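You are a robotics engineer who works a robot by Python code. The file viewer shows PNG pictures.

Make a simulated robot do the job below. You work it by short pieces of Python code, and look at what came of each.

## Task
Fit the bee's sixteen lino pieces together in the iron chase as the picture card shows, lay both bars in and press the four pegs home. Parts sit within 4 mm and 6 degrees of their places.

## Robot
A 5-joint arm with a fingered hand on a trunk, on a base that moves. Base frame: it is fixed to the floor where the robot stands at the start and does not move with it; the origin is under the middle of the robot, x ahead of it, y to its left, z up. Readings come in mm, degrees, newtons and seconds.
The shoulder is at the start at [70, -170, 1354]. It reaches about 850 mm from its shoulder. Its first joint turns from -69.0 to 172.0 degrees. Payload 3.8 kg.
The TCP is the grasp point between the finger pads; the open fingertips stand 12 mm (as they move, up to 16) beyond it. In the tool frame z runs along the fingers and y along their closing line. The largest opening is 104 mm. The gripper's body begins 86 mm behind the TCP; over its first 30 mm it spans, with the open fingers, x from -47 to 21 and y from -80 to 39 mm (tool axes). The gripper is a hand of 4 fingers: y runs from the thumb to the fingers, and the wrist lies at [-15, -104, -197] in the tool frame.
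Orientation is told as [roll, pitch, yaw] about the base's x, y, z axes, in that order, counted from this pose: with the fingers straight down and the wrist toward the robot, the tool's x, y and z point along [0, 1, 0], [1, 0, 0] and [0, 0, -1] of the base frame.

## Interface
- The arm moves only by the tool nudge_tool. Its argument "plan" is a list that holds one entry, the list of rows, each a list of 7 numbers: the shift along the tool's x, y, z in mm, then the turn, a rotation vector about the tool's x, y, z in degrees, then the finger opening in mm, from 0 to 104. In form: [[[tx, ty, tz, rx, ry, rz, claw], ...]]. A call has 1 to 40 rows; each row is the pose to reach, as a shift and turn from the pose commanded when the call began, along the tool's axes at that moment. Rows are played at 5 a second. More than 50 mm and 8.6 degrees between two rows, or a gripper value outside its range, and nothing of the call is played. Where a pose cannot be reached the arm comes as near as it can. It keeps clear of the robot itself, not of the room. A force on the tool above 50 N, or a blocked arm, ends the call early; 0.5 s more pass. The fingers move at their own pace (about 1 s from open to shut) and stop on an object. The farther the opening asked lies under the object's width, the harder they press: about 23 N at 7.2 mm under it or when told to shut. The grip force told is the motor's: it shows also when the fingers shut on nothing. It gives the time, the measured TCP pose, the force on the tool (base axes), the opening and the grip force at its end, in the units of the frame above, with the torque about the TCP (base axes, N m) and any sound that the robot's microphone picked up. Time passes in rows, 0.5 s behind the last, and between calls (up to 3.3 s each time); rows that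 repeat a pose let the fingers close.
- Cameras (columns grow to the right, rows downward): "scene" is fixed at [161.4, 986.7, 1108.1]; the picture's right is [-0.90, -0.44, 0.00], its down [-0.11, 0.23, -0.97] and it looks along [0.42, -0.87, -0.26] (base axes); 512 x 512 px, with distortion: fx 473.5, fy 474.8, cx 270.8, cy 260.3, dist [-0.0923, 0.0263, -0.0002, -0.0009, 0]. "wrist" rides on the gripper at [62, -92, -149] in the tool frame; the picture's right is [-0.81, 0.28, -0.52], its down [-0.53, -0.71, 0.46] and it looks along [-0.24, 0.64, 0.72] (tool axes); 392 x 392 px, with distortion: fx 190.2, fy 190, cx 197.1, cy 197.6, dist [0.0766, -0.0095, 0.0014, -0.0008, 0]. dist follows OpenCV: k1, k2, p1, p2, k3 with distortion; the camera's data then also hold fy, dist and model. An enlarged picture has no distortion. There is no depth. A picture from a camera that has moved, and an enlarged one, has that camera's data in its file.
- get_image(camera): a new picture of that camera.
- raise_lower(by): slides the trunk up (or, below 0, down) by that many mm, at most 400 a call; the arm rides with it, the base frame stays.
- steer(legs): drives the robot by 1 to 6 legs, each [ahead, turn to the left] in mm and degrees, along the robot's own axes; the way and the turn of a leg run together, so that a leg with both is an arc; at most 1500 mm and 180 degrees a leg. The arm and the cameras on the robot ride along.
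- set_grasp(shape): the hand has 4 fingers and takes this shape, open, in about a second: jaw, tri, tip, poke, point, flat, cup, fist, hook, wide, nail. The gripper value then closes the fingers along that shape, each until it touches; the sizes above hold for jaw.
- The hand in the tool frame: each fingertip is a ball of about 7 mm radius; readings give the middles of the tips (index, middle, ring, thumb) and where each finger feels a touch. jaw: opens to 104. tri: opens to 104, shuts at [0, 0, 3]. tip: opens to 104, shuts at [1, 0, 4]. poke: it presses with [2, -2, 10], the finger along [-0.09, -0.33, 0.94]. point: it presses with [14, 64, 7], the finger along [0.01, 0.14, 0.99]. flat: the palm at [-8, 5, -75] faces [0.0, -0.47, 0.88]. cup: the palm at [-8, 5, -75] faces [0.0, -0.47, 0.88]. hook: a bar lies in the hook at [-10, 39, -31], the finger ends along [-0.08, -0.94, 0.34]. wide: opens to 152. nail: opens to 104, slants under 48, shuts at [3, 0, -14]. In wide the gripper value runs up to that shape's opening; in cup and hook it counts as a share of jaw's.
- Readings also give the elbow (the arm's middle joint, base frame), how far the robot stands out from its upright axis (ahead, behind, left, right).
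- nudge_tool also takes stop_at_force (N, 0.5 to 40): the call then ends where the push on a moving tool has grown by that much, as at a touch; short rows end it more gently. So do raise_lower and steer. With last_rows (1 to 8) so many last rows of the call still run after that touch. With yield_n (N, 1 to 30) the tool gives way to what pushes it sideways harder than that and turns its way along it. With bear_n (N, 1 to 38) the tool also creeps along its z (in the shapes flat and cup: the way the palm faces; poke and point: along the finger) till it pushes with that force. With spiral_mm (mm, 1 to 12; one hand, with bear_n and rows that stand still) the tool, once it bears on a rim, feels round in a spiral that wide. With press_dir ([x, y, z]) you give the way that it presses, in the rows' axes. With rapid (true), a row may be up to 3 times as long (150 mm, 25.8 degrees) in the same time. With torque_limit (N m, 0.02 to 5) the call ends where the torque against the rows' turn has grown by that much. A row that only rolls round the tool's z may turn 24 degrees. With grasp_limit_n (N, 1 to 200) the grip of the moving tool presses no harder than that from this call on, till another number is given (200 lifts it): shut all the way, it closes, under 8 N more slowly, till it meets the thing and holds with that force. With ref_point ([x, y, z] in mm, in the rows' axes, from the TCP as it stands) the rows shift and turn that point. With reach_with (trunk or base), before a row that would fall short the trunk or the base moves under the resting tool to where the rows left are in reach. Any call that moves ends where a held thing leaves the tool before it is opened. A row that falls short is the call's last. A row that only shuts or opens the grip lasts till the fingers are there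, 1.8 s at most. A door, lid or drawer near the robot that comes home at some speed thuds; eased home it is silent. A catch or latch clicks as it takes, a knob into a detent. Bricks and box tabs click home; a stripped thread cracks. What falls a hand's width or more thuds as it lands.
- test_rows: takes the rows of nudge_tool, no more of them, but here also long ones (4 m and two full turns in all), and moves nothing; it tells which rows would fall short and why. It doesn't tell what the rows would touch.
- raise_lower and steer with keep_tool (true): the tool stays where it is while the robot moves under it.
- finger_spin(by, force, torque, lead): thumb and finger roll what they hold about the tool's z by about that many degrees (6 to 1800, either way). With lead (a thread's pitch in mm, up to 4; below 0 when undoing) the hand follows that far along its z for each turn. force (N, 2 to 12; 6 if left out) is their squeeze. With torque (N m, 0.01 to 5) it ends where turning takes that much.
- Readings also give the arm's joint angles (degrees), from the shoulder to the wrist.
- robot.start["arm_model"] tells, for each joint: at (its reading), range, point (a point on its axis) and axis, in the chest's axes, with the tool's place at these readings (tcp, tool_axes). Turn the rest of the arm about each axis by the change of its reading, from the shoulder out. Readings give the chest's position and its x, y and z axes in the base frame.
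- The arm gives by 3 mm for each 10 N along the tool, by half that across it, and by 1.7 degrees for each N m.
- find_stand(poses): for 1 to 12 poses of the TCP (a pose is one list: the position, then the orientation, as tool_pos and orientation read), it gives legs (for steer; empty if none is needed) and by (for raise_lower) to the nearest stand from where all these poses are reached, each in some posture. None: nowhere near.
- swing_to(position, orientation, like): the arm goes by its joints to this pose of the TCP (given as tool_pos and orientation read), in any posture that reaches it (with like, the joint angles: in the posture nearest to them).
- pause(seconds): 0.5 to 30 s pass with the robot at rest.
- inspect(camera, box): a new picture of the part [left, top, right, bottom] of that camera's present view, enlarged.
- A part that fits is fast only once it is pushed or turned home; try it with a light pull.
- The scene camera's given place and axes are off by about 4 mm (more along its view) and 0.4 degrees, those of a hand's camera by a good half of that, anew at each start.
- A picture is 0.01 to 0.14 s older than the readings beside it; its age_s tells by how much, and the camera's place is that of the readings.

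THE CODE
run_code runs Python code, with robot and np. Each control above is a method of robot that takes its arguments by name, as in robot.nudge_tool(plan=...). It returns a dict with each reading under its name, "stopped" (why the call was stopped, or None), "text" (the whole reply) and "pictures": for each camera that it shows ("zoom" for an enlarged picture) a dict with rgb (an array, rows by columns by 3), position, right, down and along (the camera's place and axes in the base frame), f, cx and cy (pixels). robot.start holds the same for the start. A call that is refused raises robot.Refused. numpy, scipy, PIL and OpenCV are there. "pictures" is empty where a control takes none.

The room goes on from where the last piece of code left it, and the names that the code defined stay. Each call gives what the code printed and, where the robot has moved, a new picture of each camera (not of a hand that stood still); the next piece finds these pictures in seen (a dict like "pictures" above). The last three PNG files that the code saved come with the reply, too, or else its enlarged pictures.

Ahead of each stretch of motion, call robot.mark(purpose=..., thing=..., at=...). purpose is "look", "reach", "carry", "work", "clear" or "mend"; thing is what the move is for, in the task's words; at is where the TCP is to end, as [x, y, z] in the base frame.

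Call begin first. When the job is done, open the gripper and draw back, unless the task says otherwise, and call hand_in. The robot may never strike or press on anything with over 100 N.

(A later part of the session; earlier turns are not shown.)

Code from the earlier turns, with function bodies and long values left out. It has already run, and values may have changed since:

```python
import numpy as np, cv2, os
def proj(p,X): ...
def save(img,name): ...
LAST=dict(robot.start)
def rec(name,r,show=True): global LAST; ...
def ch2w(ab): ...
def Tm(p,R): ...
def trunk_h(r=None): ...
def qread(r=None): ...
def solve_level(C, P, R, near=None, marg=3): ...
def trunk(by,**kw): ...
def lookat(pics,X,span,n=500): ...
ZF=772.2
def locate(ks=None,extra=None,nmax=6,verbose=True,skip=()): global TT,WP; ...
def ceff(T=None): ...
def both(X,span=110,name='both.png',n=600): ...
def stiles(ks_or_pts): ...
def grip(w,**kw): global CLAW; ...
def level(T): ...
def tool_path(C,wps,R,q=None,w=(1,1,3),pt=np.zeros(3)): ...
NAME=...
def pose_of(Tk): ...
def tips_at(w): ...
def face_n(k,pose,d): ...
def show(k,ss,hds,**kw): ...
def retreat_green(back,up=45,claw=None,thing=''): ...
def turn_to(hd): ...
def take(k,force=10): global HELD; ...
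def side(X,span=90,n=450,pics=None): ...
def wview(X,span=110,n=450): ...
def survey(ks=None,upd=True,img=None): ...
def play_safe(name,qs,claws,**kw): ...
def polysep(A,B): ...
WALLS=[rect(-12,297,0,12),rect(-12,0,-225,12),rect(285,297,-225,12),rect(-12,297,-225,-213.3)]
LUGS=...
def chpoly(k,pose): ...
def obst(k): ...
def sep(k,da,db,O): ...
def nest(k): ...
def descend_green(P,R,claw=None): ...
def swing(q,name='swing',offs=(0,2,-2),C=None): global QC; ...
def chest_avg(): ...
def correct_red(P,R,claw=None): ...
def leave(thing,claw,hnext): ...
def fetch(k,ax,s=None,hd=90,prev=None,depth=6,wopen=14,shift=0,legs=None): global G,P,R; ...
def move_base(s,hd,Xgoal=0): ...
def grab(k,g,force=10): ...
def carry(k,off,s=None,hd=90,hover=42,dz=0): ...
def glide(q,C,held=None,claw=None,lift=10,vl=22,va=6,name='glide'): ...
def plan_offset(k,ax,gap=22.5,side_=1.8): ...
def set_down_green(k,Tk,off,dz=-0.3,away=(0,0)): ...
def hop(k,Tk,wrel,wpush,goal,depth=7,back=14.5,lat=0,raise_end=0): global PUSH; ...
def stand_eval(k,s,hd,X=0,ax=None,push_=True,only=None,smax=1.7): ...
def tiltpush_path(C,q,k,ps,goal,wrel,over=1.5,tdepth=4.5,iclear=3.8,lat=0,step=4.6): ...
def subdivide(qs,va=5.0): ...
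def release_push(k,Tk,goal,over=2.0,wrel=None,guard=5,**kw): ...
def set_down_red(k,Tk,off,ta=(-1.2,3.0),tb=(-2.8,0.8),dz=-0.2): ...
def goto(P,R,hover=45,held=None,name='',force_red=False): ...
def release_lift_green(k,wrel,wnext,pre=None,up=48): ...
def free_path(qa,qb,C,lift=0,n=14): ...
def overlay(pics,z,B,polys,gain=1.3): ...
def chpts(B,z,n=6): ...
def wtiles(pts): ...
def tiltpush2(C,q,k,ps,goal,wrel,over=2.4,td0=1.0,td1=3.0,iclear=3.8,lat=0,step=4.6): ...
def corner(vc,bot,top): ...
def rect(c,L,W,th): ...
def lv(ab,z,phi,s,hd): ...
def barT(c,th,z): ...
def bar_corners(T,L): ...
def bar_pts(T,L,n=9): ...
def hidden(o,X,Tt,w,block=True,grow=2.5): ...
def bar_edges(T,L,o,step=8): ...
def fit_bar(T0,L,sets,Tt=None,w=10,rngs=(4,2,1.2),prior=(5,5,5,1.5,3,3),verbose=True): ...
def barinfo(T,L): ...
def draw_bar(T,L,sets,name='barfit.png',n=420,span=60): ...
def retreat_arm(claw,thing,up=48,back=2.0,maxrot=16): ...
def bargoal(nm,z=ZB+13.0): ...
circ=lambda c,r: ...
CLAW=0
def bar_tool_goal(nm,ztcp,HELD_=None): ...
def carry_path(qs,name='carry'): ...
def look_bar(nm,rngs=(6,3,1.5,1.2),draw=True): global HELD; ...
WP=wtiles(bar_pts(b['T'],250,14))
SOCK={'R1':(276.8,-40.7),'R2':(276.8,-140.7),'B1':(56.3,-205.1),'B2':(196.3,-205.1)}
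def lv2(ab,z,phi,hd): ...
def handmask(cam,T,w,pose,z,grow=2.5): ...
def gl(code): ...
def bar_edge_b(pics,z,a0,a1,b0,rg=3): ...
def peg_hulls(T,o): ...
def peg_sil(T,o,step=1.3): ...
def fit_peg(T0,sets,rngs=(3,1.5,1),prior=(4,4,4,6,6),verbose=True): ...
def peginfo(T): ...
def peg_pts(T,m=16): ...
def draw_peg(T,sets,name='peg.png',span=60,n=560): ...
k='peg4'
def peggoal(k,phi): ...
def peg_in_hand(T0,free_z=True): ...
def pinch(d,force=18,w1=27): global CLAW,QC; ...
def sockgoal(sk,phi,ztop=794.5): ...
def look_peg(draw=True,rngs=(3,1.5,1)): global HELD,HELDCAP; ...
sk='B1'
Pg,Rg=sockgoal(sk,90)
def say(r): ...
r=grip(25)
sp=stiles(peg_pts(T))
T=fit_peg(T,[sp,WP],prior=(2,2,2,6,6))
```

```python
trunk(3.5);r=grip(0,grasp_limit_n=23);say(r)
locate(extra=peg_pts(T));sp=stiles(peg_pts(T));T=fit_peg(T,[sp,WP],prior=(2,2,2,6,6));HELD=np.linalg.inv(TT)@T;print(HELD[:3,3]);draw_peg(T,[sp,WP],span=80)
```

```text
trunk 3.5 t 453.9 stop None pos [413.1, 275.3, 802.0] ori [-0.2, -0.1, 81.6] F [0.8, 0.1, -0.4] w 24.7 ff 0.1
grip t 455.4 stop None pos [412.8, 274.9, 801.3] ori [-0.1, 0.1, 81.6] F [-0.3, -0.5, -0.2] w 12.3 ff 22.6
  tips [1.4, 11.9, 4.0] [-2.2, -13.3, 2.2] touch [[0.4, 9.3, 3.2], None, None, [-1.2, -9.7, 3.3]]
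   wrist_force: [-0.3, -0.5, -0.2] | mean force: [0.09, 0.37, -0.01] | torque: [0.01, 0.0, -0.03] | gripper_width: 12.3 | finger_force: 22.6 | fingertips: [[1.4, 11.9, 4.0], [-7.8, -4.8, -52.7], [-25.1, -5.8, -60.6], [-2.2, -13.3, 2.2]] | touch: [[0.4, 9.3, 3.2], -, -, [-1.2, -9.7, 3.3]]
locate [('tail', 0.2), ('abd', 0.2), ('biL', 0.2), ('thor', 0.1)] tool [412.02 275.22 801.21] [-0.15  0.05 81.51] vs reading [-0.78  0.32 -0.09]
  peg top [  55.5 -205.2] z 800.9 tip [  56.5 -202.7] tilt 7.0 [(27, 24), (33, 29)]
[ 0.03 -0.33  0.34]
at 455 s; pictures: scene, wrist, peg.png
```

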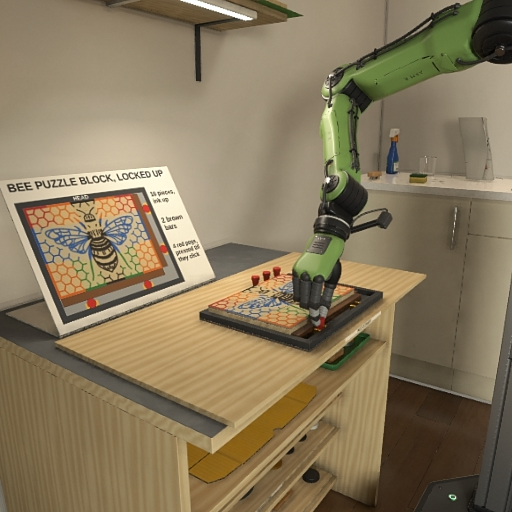

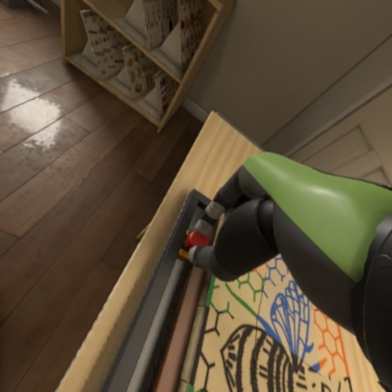

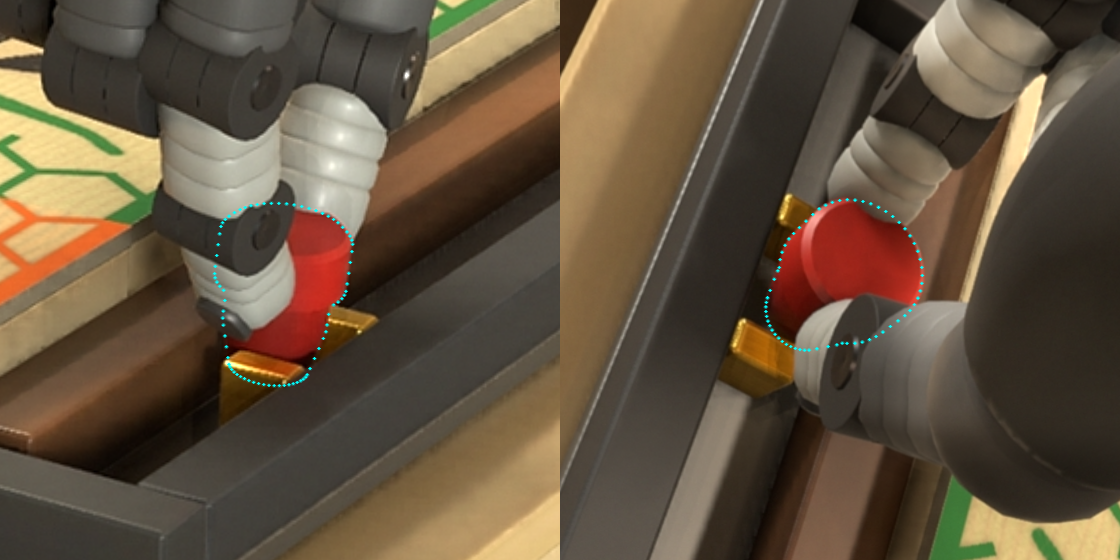

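```python
r=trunk(-13,stop_at_force=20);say(r);print(trunk_h());T=look_peg()
```

```text
trunk -13.0 t 456.9 stop the force on the tool changed by as much as was asked; the commanded pose is now the measured one pos [411.7, 276.4, 795.1] ori [-0.2, -0.1, 81.6] F [1.1, -1.7, 3.7] w 13.1 ff 23.2
   wrist_force: [1.1, -1.7, 3.7] | torque: [-0.04, -0.01, -0.01] | gripper_width: 13.1 | finger_force: 23.2 | fingertips: [[0.7, 11.7, 2.4], [-7.8, -3.6, -58.0], [-25.1, -3.5, -65.4], [2.6, -15.2, 3.7]] | touch: [[0.6, 7.8, 2.8], -, -, [2.4, -9.7, 3.6]] | stopped: the force on the tool changed by as much as was asked; the commanded pose is now the measured one
1280.0
locate [('tail', 0.3), ('abd', 0.1), ('biL', 0.3)] tool [411.75 276.38 794.94] [-0.24 -0.12 81.59] vs reading [ 0.05 -0.02 -0.16]
  peg top [  54.8 -208.2] z 795.7 tip [  56.3 -203.3] tilt 13.5 [(26, 22), (30, 26)]
  in hand [ 2.6 -0.7 -0.8] [ 0.22  0.07 -0.97]
at 457 s; pictures: scene, wrist, peg.png
```

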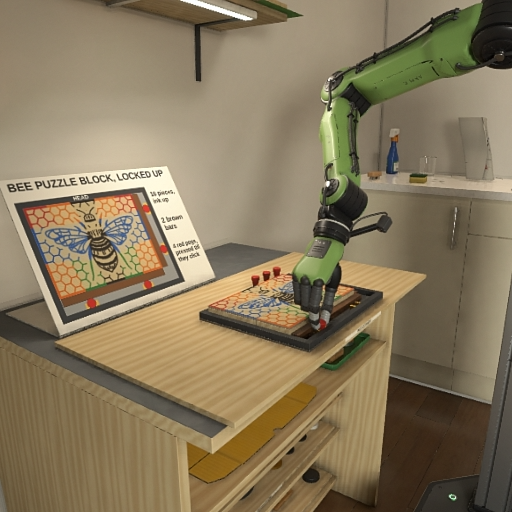

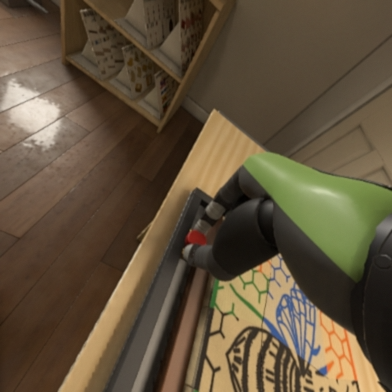

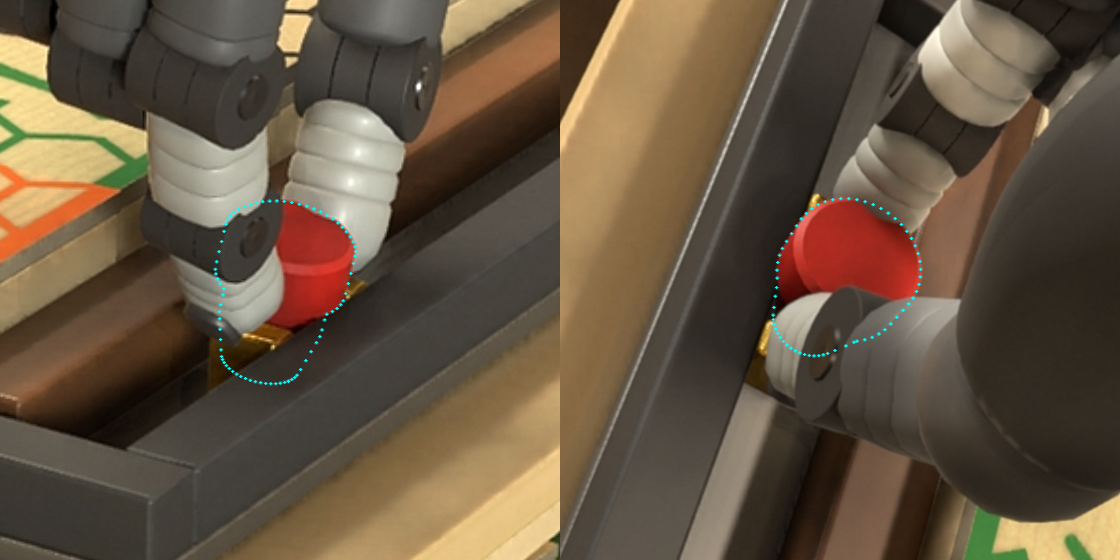

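```python
print(LAST['text'])
_=both(T[:3,3]+[0,0,-9],55,n=700)
B=(-15,300,-228,-165,4);save(overlay(wtiles(chpts(B,785,12)),ZF+13.6,B,LUGS+WALLS+[rect([126.4,-188.9],250,15,0)]),'top.png')
```

```text
t: 456.9
tool_pos: [411.7, 276.4, 795.1]
orientation: [-0.2, -0.1, 81.6]
wrist_force: [1.1, -1.7, 3.7]
torque: [-0.04, -0.01, -0.01]
gripper_width: 13.1
finger_force: 23.2
shape: tip
fingertips: [[0.7, 11.7, 2.4], [-7.8, -3.6, -58.0], [-25.1, -3.5, -65.4], [2.6, -15.2, 3.7]]
touch: [[0.6, 7.8, 2.8], -, -, [2.4, -9.7, 3.6]]
joint angles: [-53.0, 69.8, 0.0, 116.0, 0.0, -25.7, 69.2]
elbow: [471.8, -29.6, 1186.6]
trunk travel left (down, up): [-732.0, 208.0]
robot x, y, heading: [-8.8, 54.7, 81.2]
stands out: [330.0, 272.0, 309.0, 563.0]
chest position: [-9.3, 51.4, 1280.4]
chest axes: [[0.1564, 0.9877, 0.0007], [-0.9877, 0.1564, -0.0002], [-0.0003, -0.0006, 1.0]]
stopped: the force on the tool changed by as much as was asked; the commanded pose is now the measured one
at 457 s; pictures: both.png, top.png
```

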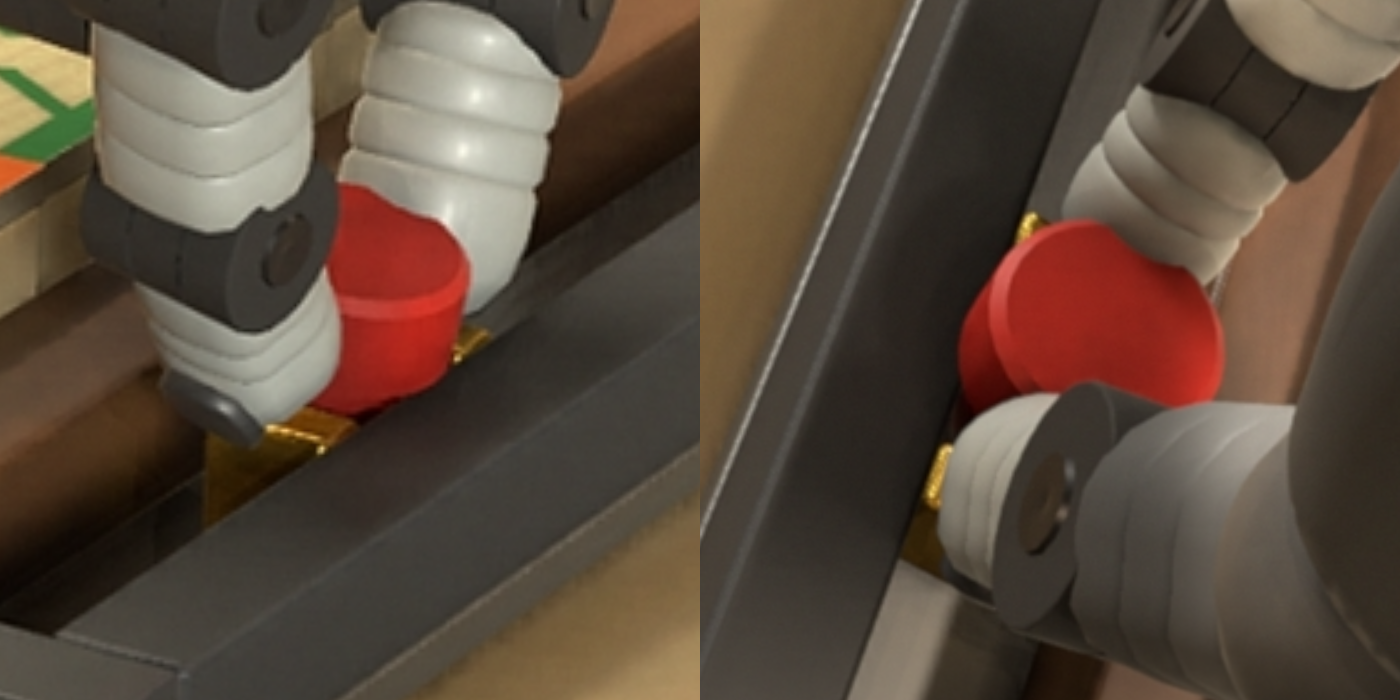

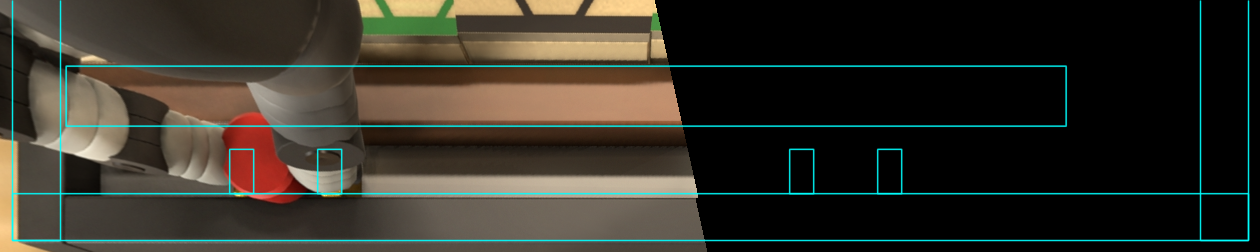

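```python
robot.mark(purpose='mend',thing=NAME[k],at=[float(v) for v in TT[:3,3]+TT[:3,:3]@[-3.6,-1,0]])
C=ceff();qs=tool_path(C,[TT[:3,3]+TT[:3,:3]@np.array([-3.6,-1.0,0])*s for s in (.35,.75,1)],level(TT),w=(1,1,1))
r=play_safe('right',qs,CLAW,stop_at_force=10);say(r);T=look_peg()
```

```text
right t 457.9 stop None pos [414.3, 276.4, 796.1] ori [0.1, 0.3, 81.7] F [-2.1, -2.1, 6.7] w 13.1 ff 23.4
  dq [ 0.14  0.9   0.89 -0.76  0.8 ]
   wrist_force: [-2.1, -2.1, 6.7] | torque: [-0.02, 0.04, 0.01] | gripper_width: 13.1 | finger_force: 23.4 | fingertips: [[0.7, 11.7, 2.4], [-7.8, -3.6, -58.0], [-25.1, -3.5, -65.4], [2.4, -14.2, 2.2]] | touch: [[1.0, 8.4, 2.6], -, -, [1.6, -10.6, 2.9]]
locate [('tail', 0.4), ('abd', 0.2), ('biL', 0.4)] tool [413.26 275.92 795.37] [ 0.08  0.33 81.71] vs reading [-1.04 -0.48 -0.73]
  peg top [  54.5 -206.5] z 796.0 tip [  56.7 -203.3] tilt 10.4 [(24, 20), (29, 25)]
  in hand [ 2.4 -0.1 -0.7] [ 0.15  0.1  -0.98]
at 458 s; pictures: scene, wrist, peg.png
```

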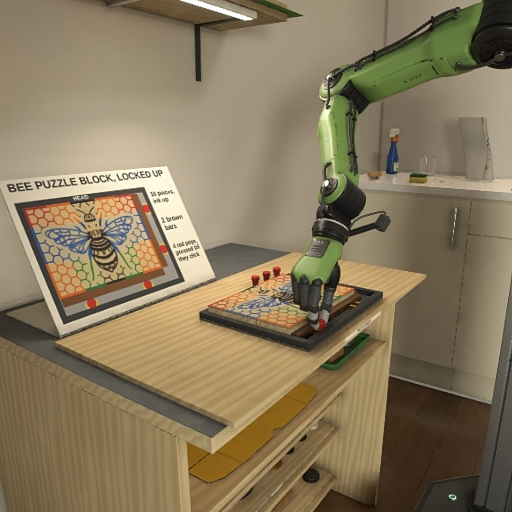

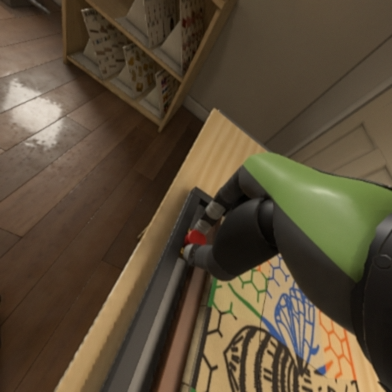

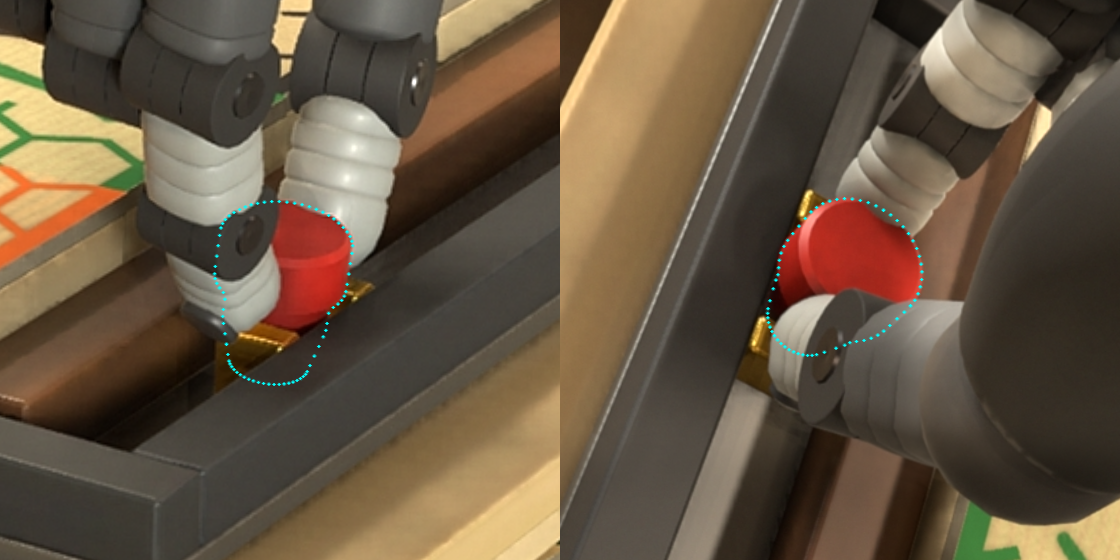

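```python
d=np.array([-2.4,-2.4,0.0])
r=rec('right',robot.nudge_tool(plan=[[[*map(float,d*s),0,0,0,0] for s in (.4,.8,1)]],stop_at_force=10));QC=qread();say(r);T=look_peg()
```

```text
right t 458.8 stop None pos [414.8, 275.5, 796.6] ori [0.2, 0.3, 81.8] F [-0.2, 1.6, 10.5] w 13.1 ff 23.0
   wrist_force: [-0.2, 1.6, 10.5] | torque: [0.01, 0.02, -0.01] | gripper_width: 13.1 | finger_force: 23.0 | fingertips: [[0.7, 11.7, 2.4], [-7.8, -3.6, -58.0], [-25.1, -3.5, -65.4], [2.0, -13.4, 1.9]] | touch: [[1.4, 9.1, 4.3], -, -, [2.3, -9.7, 3.6]]
locate [('tail', 0.2), ('abd', 0.2), ('biL', 0.3)] tool [414.43 275.56 794.85] [ 0.13  0.28 81.77] vs reading [-0.37  0.06 -1.75]
  peg top [  54.6 -205.2] z 796.0 tip [  56.8 -203.1] tilt 8.0 [(24, 21), (31, 25)]
  in hand [ 2.4 -0.1 -1.2] [ 0.1   0.1  -0.99]
at 459 s; pictures: scene, wrist, peg.png
```

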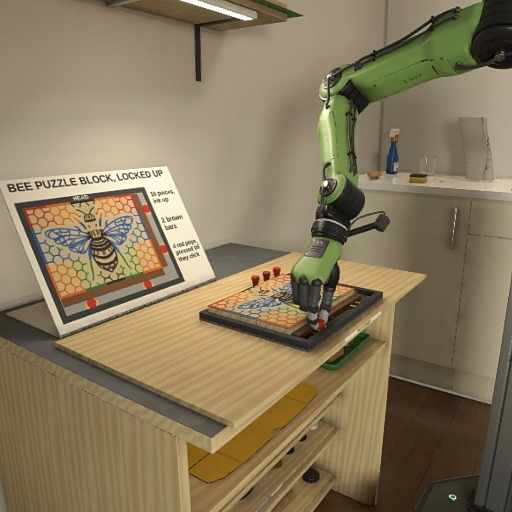

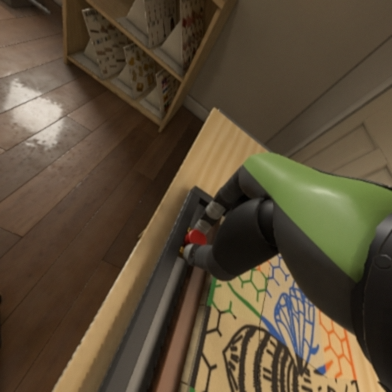

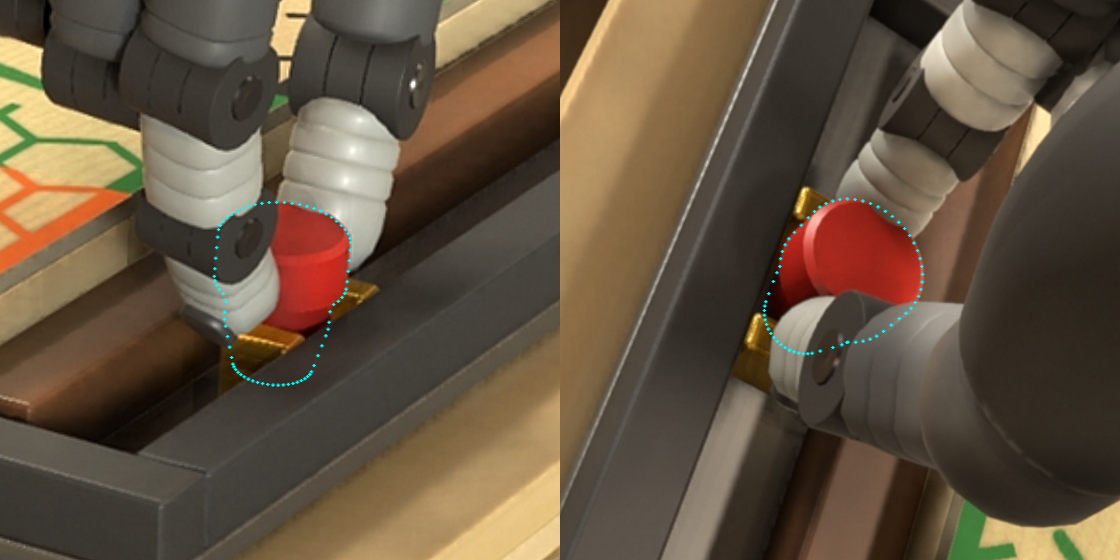

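```python
r=trunk(3.5);say(r);r=grip(25);say(r)
def see_peg(T,rngs=(3,1.5,1),span=70):
    locate(extra=peg_pts(T));sp=stiles(peg_pts(T));T=fit_peg(T,[sp,WP],rngs=rngs,prior=(2,2,2,6,6));draw_peg(T,[sp,WP],span=span);print('  in tool',(np.linalg.inv(TT)@T)[:3,3]);return T
T=see_peg(T)
```

```text
trunk 3.5 t 459.3 stop None pos [415.7, 275.2, 795.7] ori [0.2, 0.5, 81.7] F [-2.3, 2.5, 1.0] w 12.9 ff 23.5
   wrist_force: [-2.3, 2.5, 1.0] | torque: [0.07, 0.02, 0.03] | gripper_width: 12.9 | finger_force: 23.5 | fingertips: [[0.8, 13.4, 4.2], [-7.8, -3.6, -58.0], [-25.1, -3.5, -65.4], [2.0, -13.4, 1.9]] | touch: [[1.3, 9.4, 2.9], -, -, [2.3, -9.1, 2.7]]
grip t 460.6 stop None pos [417.5, 272.6, 795.1] ori [0.1, 0.6, 81.6] F [-1.1, 0.2, -0.2] w 24.9 ff 0.1
  tips [0.1, 21.6, 4.3] [1.4, -20.8, 3.0] touch [None, None, None, [-5.2, -23.3, 10.2]]
   wrist_force: [-1.1, 0.2, -0.2] | mean force: [-1.07, 1.25, -0.3] | torque: [0.02, 0.01, -0.05] | gripper_width: 24.9 | finger_force: 0.1 | fingertips: [[0.1, 21.6, 4.3], [-9.0, -4.0, -52.3], [-25.4, -7.1, -56.5], [1.4, -20.8, 3.0]] | touch: [-, -, -, [-5.2, -23.3, 10.2]]
locate [('tail', 0.4), ('abd', 0.7), ('biL', 0.3), ('thor', 0.1)] tool [416.53 273.2  795.33] [-0.    0.6  81.64] vs reading [-0.97  0.6   0.23]
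  peg top [  54.8 -203.6] z 796.4 tip [  56.5 -203.1] tilt 4.5 [(30, 29), (40, 36)]
  in tool [ 3.16  1.73 -1.06]
at 461 s; pictures: scene, wrist, peg.png
```

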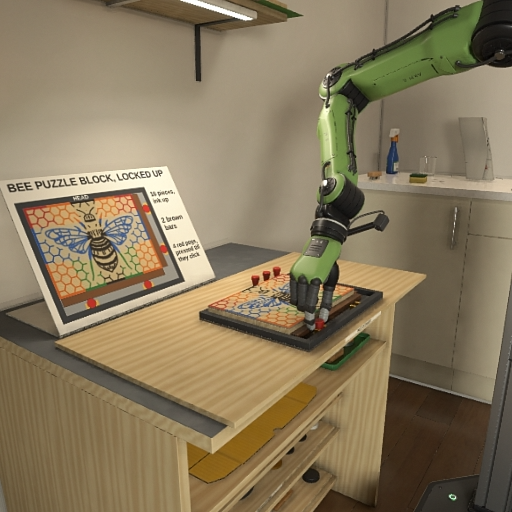

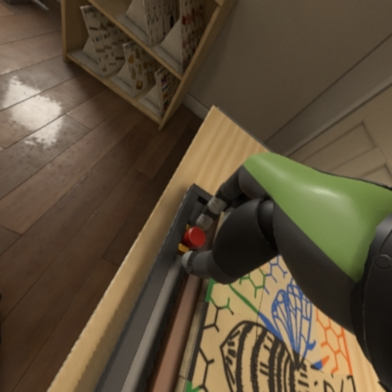

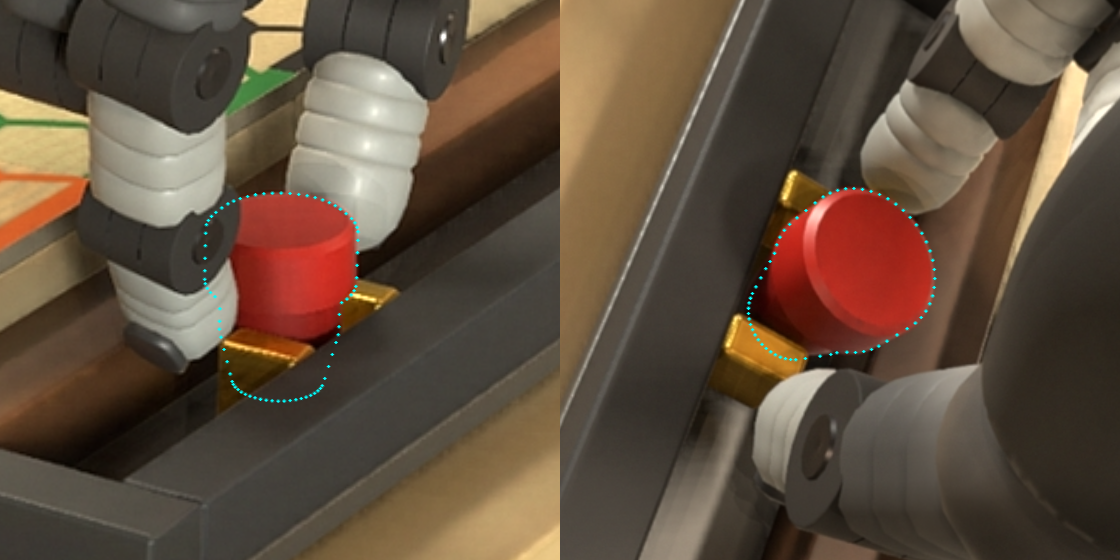

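```python
robot.mark(purpose='work',thing=NAME[k],at=[float(v) for v in np.r_[T[:2,3],807]])
trunk(T[2,3]+15.5-TT[2,3])
d=np.array([2.7,1.6,0.0])
r=rec('shut',robot.nudge_tool(plan=[[[*map(float,d*s),0,0,0,w_] for s,w_ in ((.6,12),(1,0),(1,0))]],grasp_limit_n=15));QC=qread();CLAW=0;say(r)
T=see_peg(T)
```

```text
trunk 16.5 t 461.5 stop None pos [415.4, 274.3, 812.9] ori [0.2, 0.6, 81.6] F [-0.5, -0.6, 0.0] w 24.6 ff 0.0
shut t 462.6 stop None pos [415.0, 275.6, 815.0] ori [0.1, 0.5, 81.6] F [0.2, -0.6, 1.0] w 0.0 ff 9.3
   wrist_force: [0.2, -0.6, 1.0] | torque: [-0.02, -0.02, -0.02] | gripper_width: 0.0 | finger_force: 9.3 | fingertips: [[1.8, 5.1, 3.6], [-8.9, -4.2, -47.6], [-25.0, -6.8, -55.3], [0.1, -7.1, 4.0]]
locate [('tail', 0.4), ('grL', 0.7), ('abd', 0.2), ('biL', 0.3), ('thor', 0.2)] tool [414.45 274.24 813.69] [ 0.04  0.6  81.62] vs reading [-0.55 -1.36 -1.31]
  peg top [  54.7 -203.6] z 796.5 tip [  56.3 -203.5] tilt 4.4 [(47, 43), (20, 17)]
  in tool [ 0.9   1.33 17.21]
at 468 s; pictures: scene, wrist, peg.png
```

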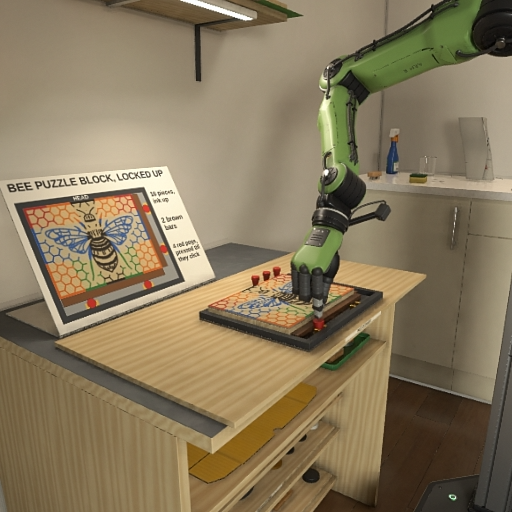

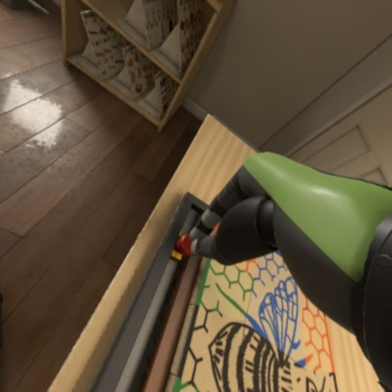

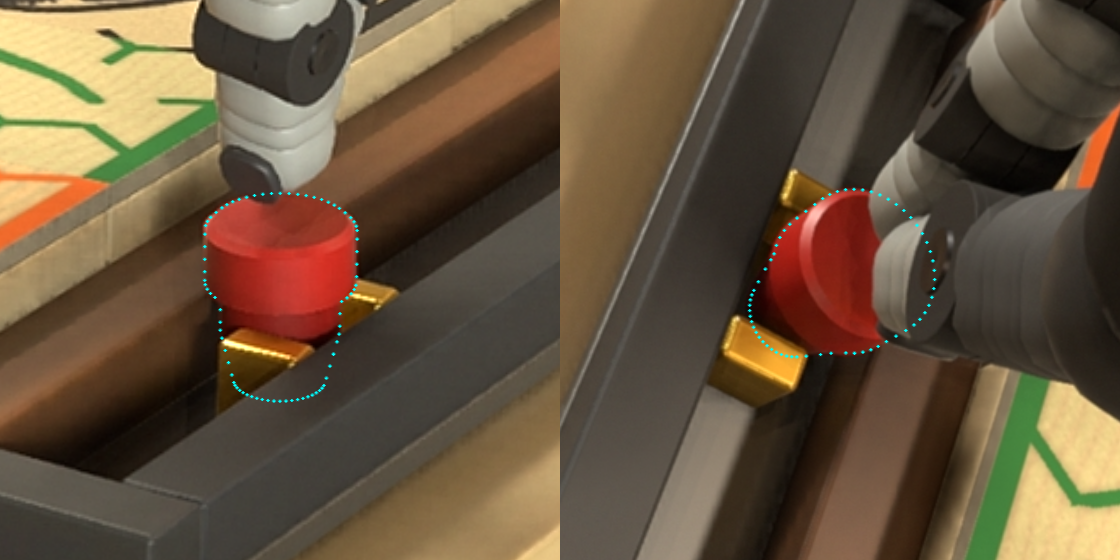

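```python
r=trunk(-20,stop_at_force=32);say(r);T=see_peg(T)
```

```text
trunk -20.0 t 470.0 stop the force on the tool changed by as much as was asked; the commanded pose is now the measured one pos [413.3, 276.5, 802.6] ori [-0.5, 0.8, 81.5] F [1.6, -9.5, 10.5] w 0.0 ff 12.4
   wrist_force: [1.6, -9.5, 10.5] | torque: [-0.21, -0.09, -0.05] | gripper_width: 0.0 | finger_force: 12.4 | fingertips: [[3.3, -8.9, -0.9], [-8.4, -2.9, -54.3], [-24.8, -4.9, -61.9], [-8.9, -4.3, 3.4]] | touch: [-, -, -, [-7.6, -5.4, 7.0]] | heard: snap | stopped: the force on the tool changed by as much as was asked; the commanded pose is now the measured one
locate [('tail', 0.2), ('grL', 0.5), ('abd', 0.1), ('biL', 0.4)] tool [411.95 276.13 802.14] [-0.38  0.8  81.57] vs reading [-1.35 -0.37 -0.46]
  peg top [  56.5 -204.8] z 794.8 tip [  53.  -200.6] tilt 14.4 [(31, 21), (26, 14)]
  in tool [-0.53 -2.13  7.36]
at 470 s; pictures: scene, wrist, peg.png
```

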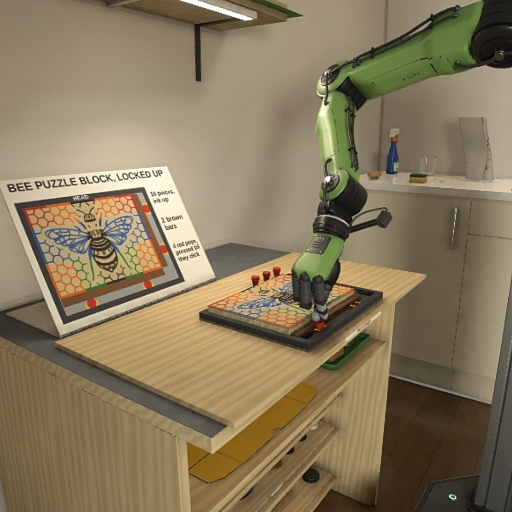

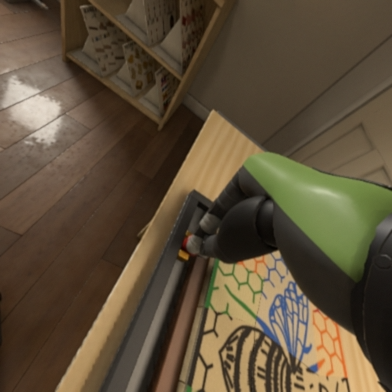

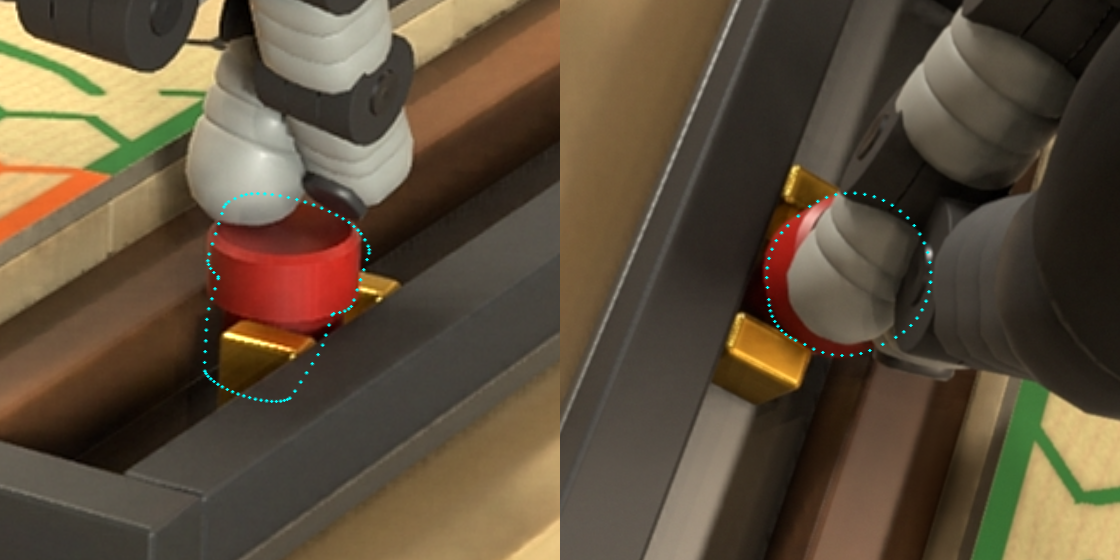

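```python
r=trunk(9);r=grip(28);say(r)
T=see_peg(Tm(np.r_[ch2w([SOCK['B1']])[0],794.6],np.eye(3)))
```

```text
trunk 9.0 t 470.8 stop None pos [412.8, 278.2, 809.7] ori [0.0, 0.8, 81.7] F [0.7, 0.5, 0.3] w 0.0 ff 15.0
grip t 472.2 stop None pos [412.9, 278.4, 809.7] ori [0.0, 0.6, 81.7] F [0.4, 1.0, -0.8] w 28.0 ff 0.1
  tips [0.4, 20.8, 3.9] [-0.5, -22.5, 2.8] touch None
   wrist_force: [0.4, 1.0, -0.8] | mean force: [0.06, -0.22, -0.13] | torque: [-0.01, 0.02, -0.07] | gripper_width: 28.0 | finger_force: 0.1 | fingertips: [[0.4, 20.8, 3.9], [-7.8, -2.7, -48.3], [-24.8, -7.2, -56.5], [-0.5, -22.5, 2.8]]
locate [('tail', 0.5), ('grL', 0.7), ('abd', 0.2), ('biL', 0.4)] tool [412.38 278.37 808.85] [-0.    0.61 81.74] vs reading [-0.52 -0.03 -0.85]
  peg top [  53.9 -205.5] z 794.8 tip [  56.8 -203.7] tilt 8.8 [(35, 30), (33, 31)]
  in tool [ 0.18 -1.72 14.09]
at 472 s; pictures: scene, wrist, peg.png
```

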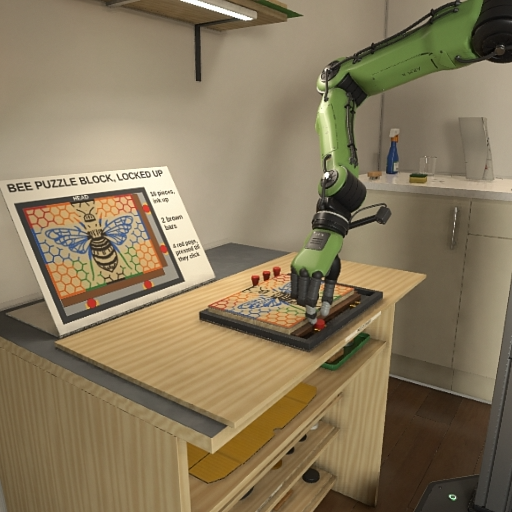

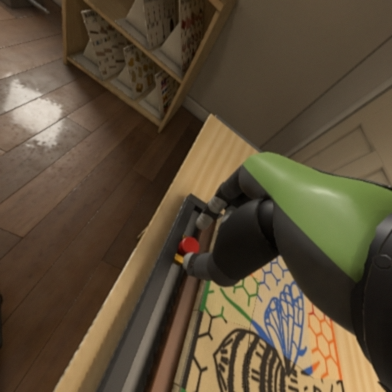

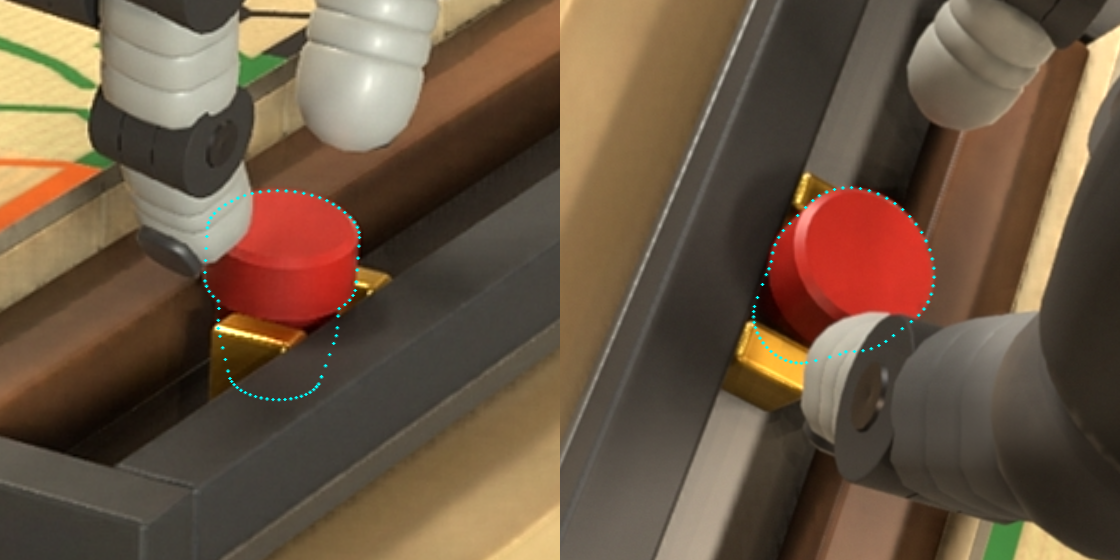

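```python
def draw_rims(T,sets,name='peg.png',span=36,n=700,alt=None):
    row=[];th=np.linspace(0,2*np.pi,40,endpoint=False)
    for pics in sets:
        vc=lookat(pics,T[:3,3]-T[:3,2]*5,span,n);im=np.clip(vc['rgb']*1.35,0,255).astype(np.uint8).copy()
        for T_,col in ((T,(0,255,255)),(alt,(255,255,0))):
            if T_ is None: continue
            for d_,r_ in ((0,8.5),(8,9.5)):
                p=np.c_[r_*np.cos(th),r_*np.sin(th),np.full(40,-d_)]
                for u in proj(vc,p@T_[:3,:3].T+T_[:3,3]): cv2.circle(im,tuple(int(v) for v in np.round(u*16)),24,col,-1,cv2.LINE_AA,4)
        row.append(im)
    save(np.concatenate(row,1),name)
sp=stiles(peg_pts(T));draw_rims(T,[sp,WP])
```

```text
at 472 s; pictures: peg.png
```

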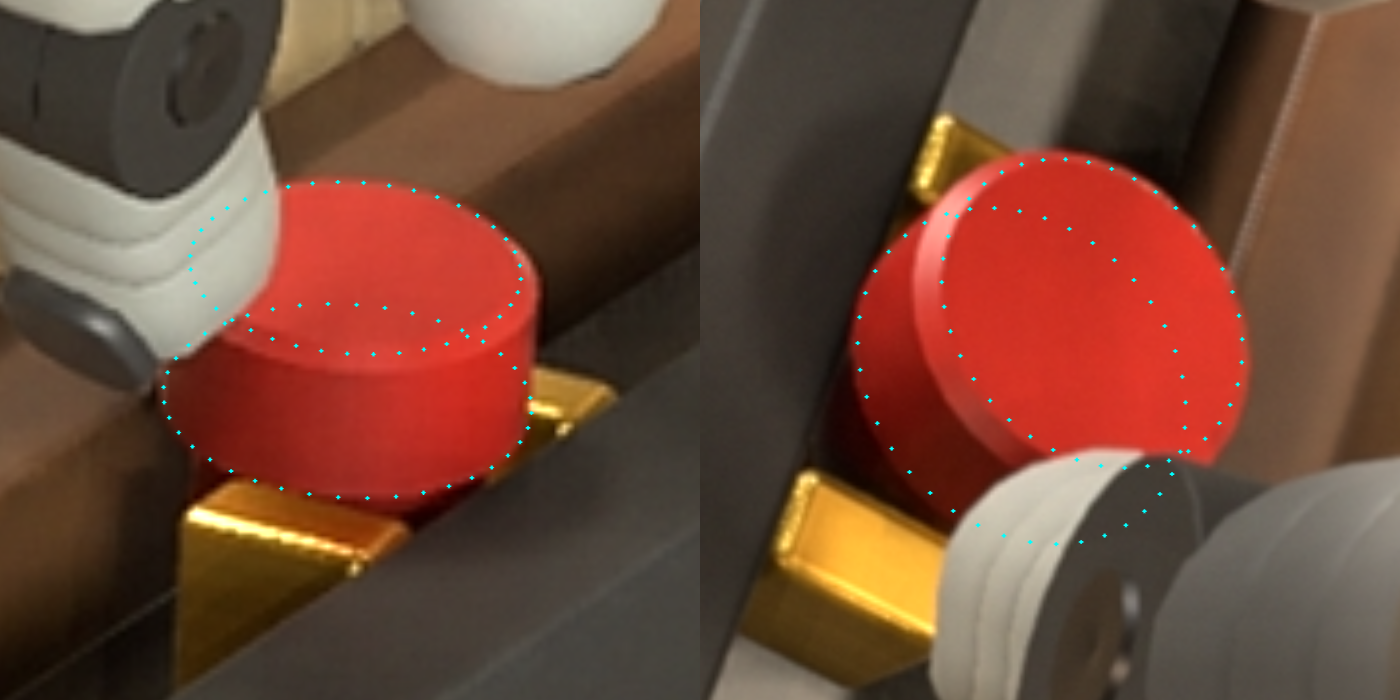

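```python
robot.mark(purpose='mend',thing=NAME[k],at=[float(v) for v in np.r_[ch2w([[56.6,-204.4]])[0],796.3]])
Pn=np.r_[ch2w([[56.6,-204.4]])[0],TT[2,3]]-TT[:3,0]*0.5
C=ceff();q,dh=solve_level(C,Pn,level(TT),QC);qs=QC+np.array([.5,1])[:,None]*(q-QC);play_safe('trim',qs,32)
locate();print((np.r_[Pn[:2],TT[2,3]]-TT[:3,3])@TT[:3,:3])
r=trunk(796.3-TT[2,3],stop_at_force=4);say(r);T=see_peg(T)
```

```text
trim t 473.1 stop None pos [413.8, 273.9, 802.3] ori [-0.2, 0.0, 81.7] F [0.1, -0.1, 0.2] w 32.2 ff 0.0
  dq [ 0.02  1.22  1.1  -1.11  1.12]
locate [('tail', 1.0), ('abd', 0.6), ('biL', 0.5)] tool [413.22 273.37 800.64] [-0.16 -0.02 81.6 ] vs reading [-0.58 -0.53 -1.66]
[ 0.17  0.25 -0.  ]
trunk -4.3 t 473.9 stop None pos [414.1, 276.2, 797.5] ori [-0.2, -0.1, 81.7] F [0.3, 0.1, -0.1] w 32.2 ff 0.1
   wrist_force: [0.3, 0.1, -0.1] | torque: [-0.01, -0.01, 0.0] | gripper_width: 32.2 | finger_force: 0.1 | fingertips: [[-0.4, 23.1, 3.8], [-7.8, -2.7, -48.3], [-24.8, -7.2, -56.5], [0.1, -24.2, 2.6]]
locate [('tail', 0.4), ('abd', 0.2), ('biL', 0.3)] tool [413.39 274.09 796.68] [-0.05 -0.09 81.71] vs reading [-0.71 -2.11 -0.82]
  peg top [  53.9 -205.6] z 794.9 tip [  56.5 -203.3] tilt 9.0 [(27, 25), (43, 42)]
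  in tool [1.92 2.21 1.83]
at 474 s; pictures: scene, wrist, peg.png
```

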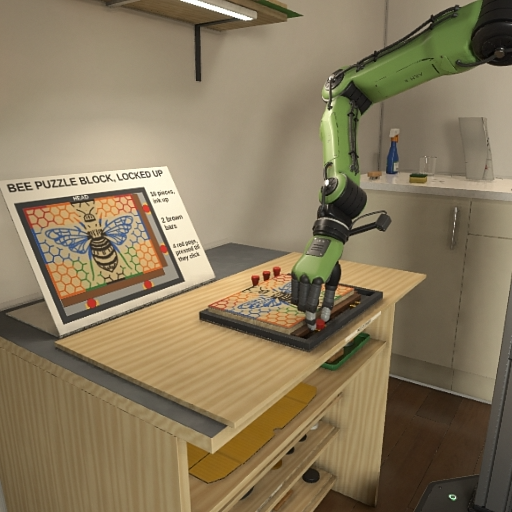

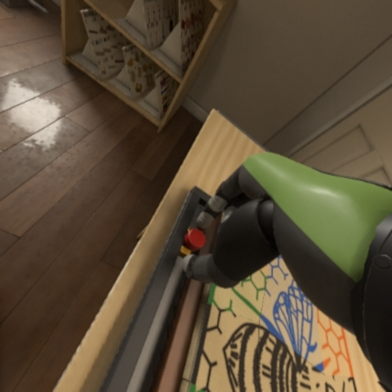

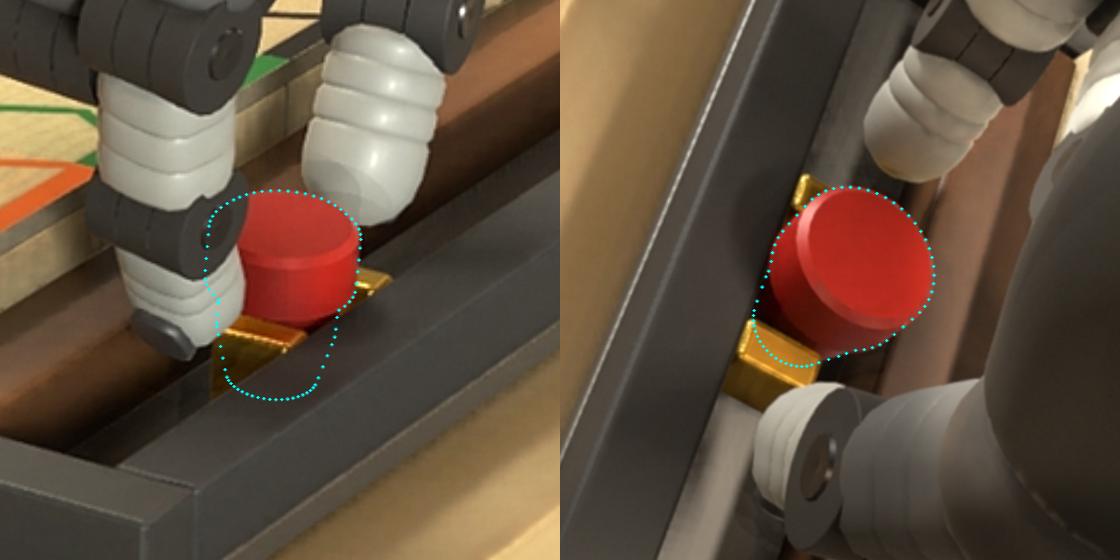

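```python
r=pinch([0,-0.3,0.9],force=14,w1=28);say(r);T=see_peg(T);sp=stiles(peg_pts(T));draw_rims(T,[sp,WP],'p.png')
```

```text
pinch t 475.7 stop None pos [415.1, 273.1, 796.3] ori [-0.2, 0.0, 81.7] F [1.4, 2.0, 1.4] w 20.7 ff 13.3
  tips [1.0, 15.5, 2.8] [-0.1, -11.7, 2.4] [[1.0, 10.6, 3.0], None, None, [0.7, -7.3, 2.4]]
   wrist_force: [1.4, 2.0, 1.4] | mean force: [0.74, 1.18, 0.87] | torque: [0.01, -0.01, -0.04] | gripper_width: 20.7 | finger_force: 13.3 | fingertips: [[1.0, 15.5, 2.8], [-8.6, -2.7, -56.7], [-24.7, -6.3, -63.9], [-0.1, -11.7, 2.4]] | touch: [[1.0, 10.6, 3.0], -, -, [0.7, -7.3, 2.4]]
locate [('tail', 0.4), ('abd', 0.3), ('biL', 0.4)] tool [413.78 273.37 795.54] [-0.2  -0.01 81.71] vs reading [-1.32  0.27 -0.76]
  peg top [  54.4 -205.4] z 794.7 tip [  56.5 -203.2] tilt 8.0 [(25, 23), (30, 27)]
  in tool [2.22 2.4  0.86]
at 476 s; pictures: scene, wrist, peg.png, p.png
```

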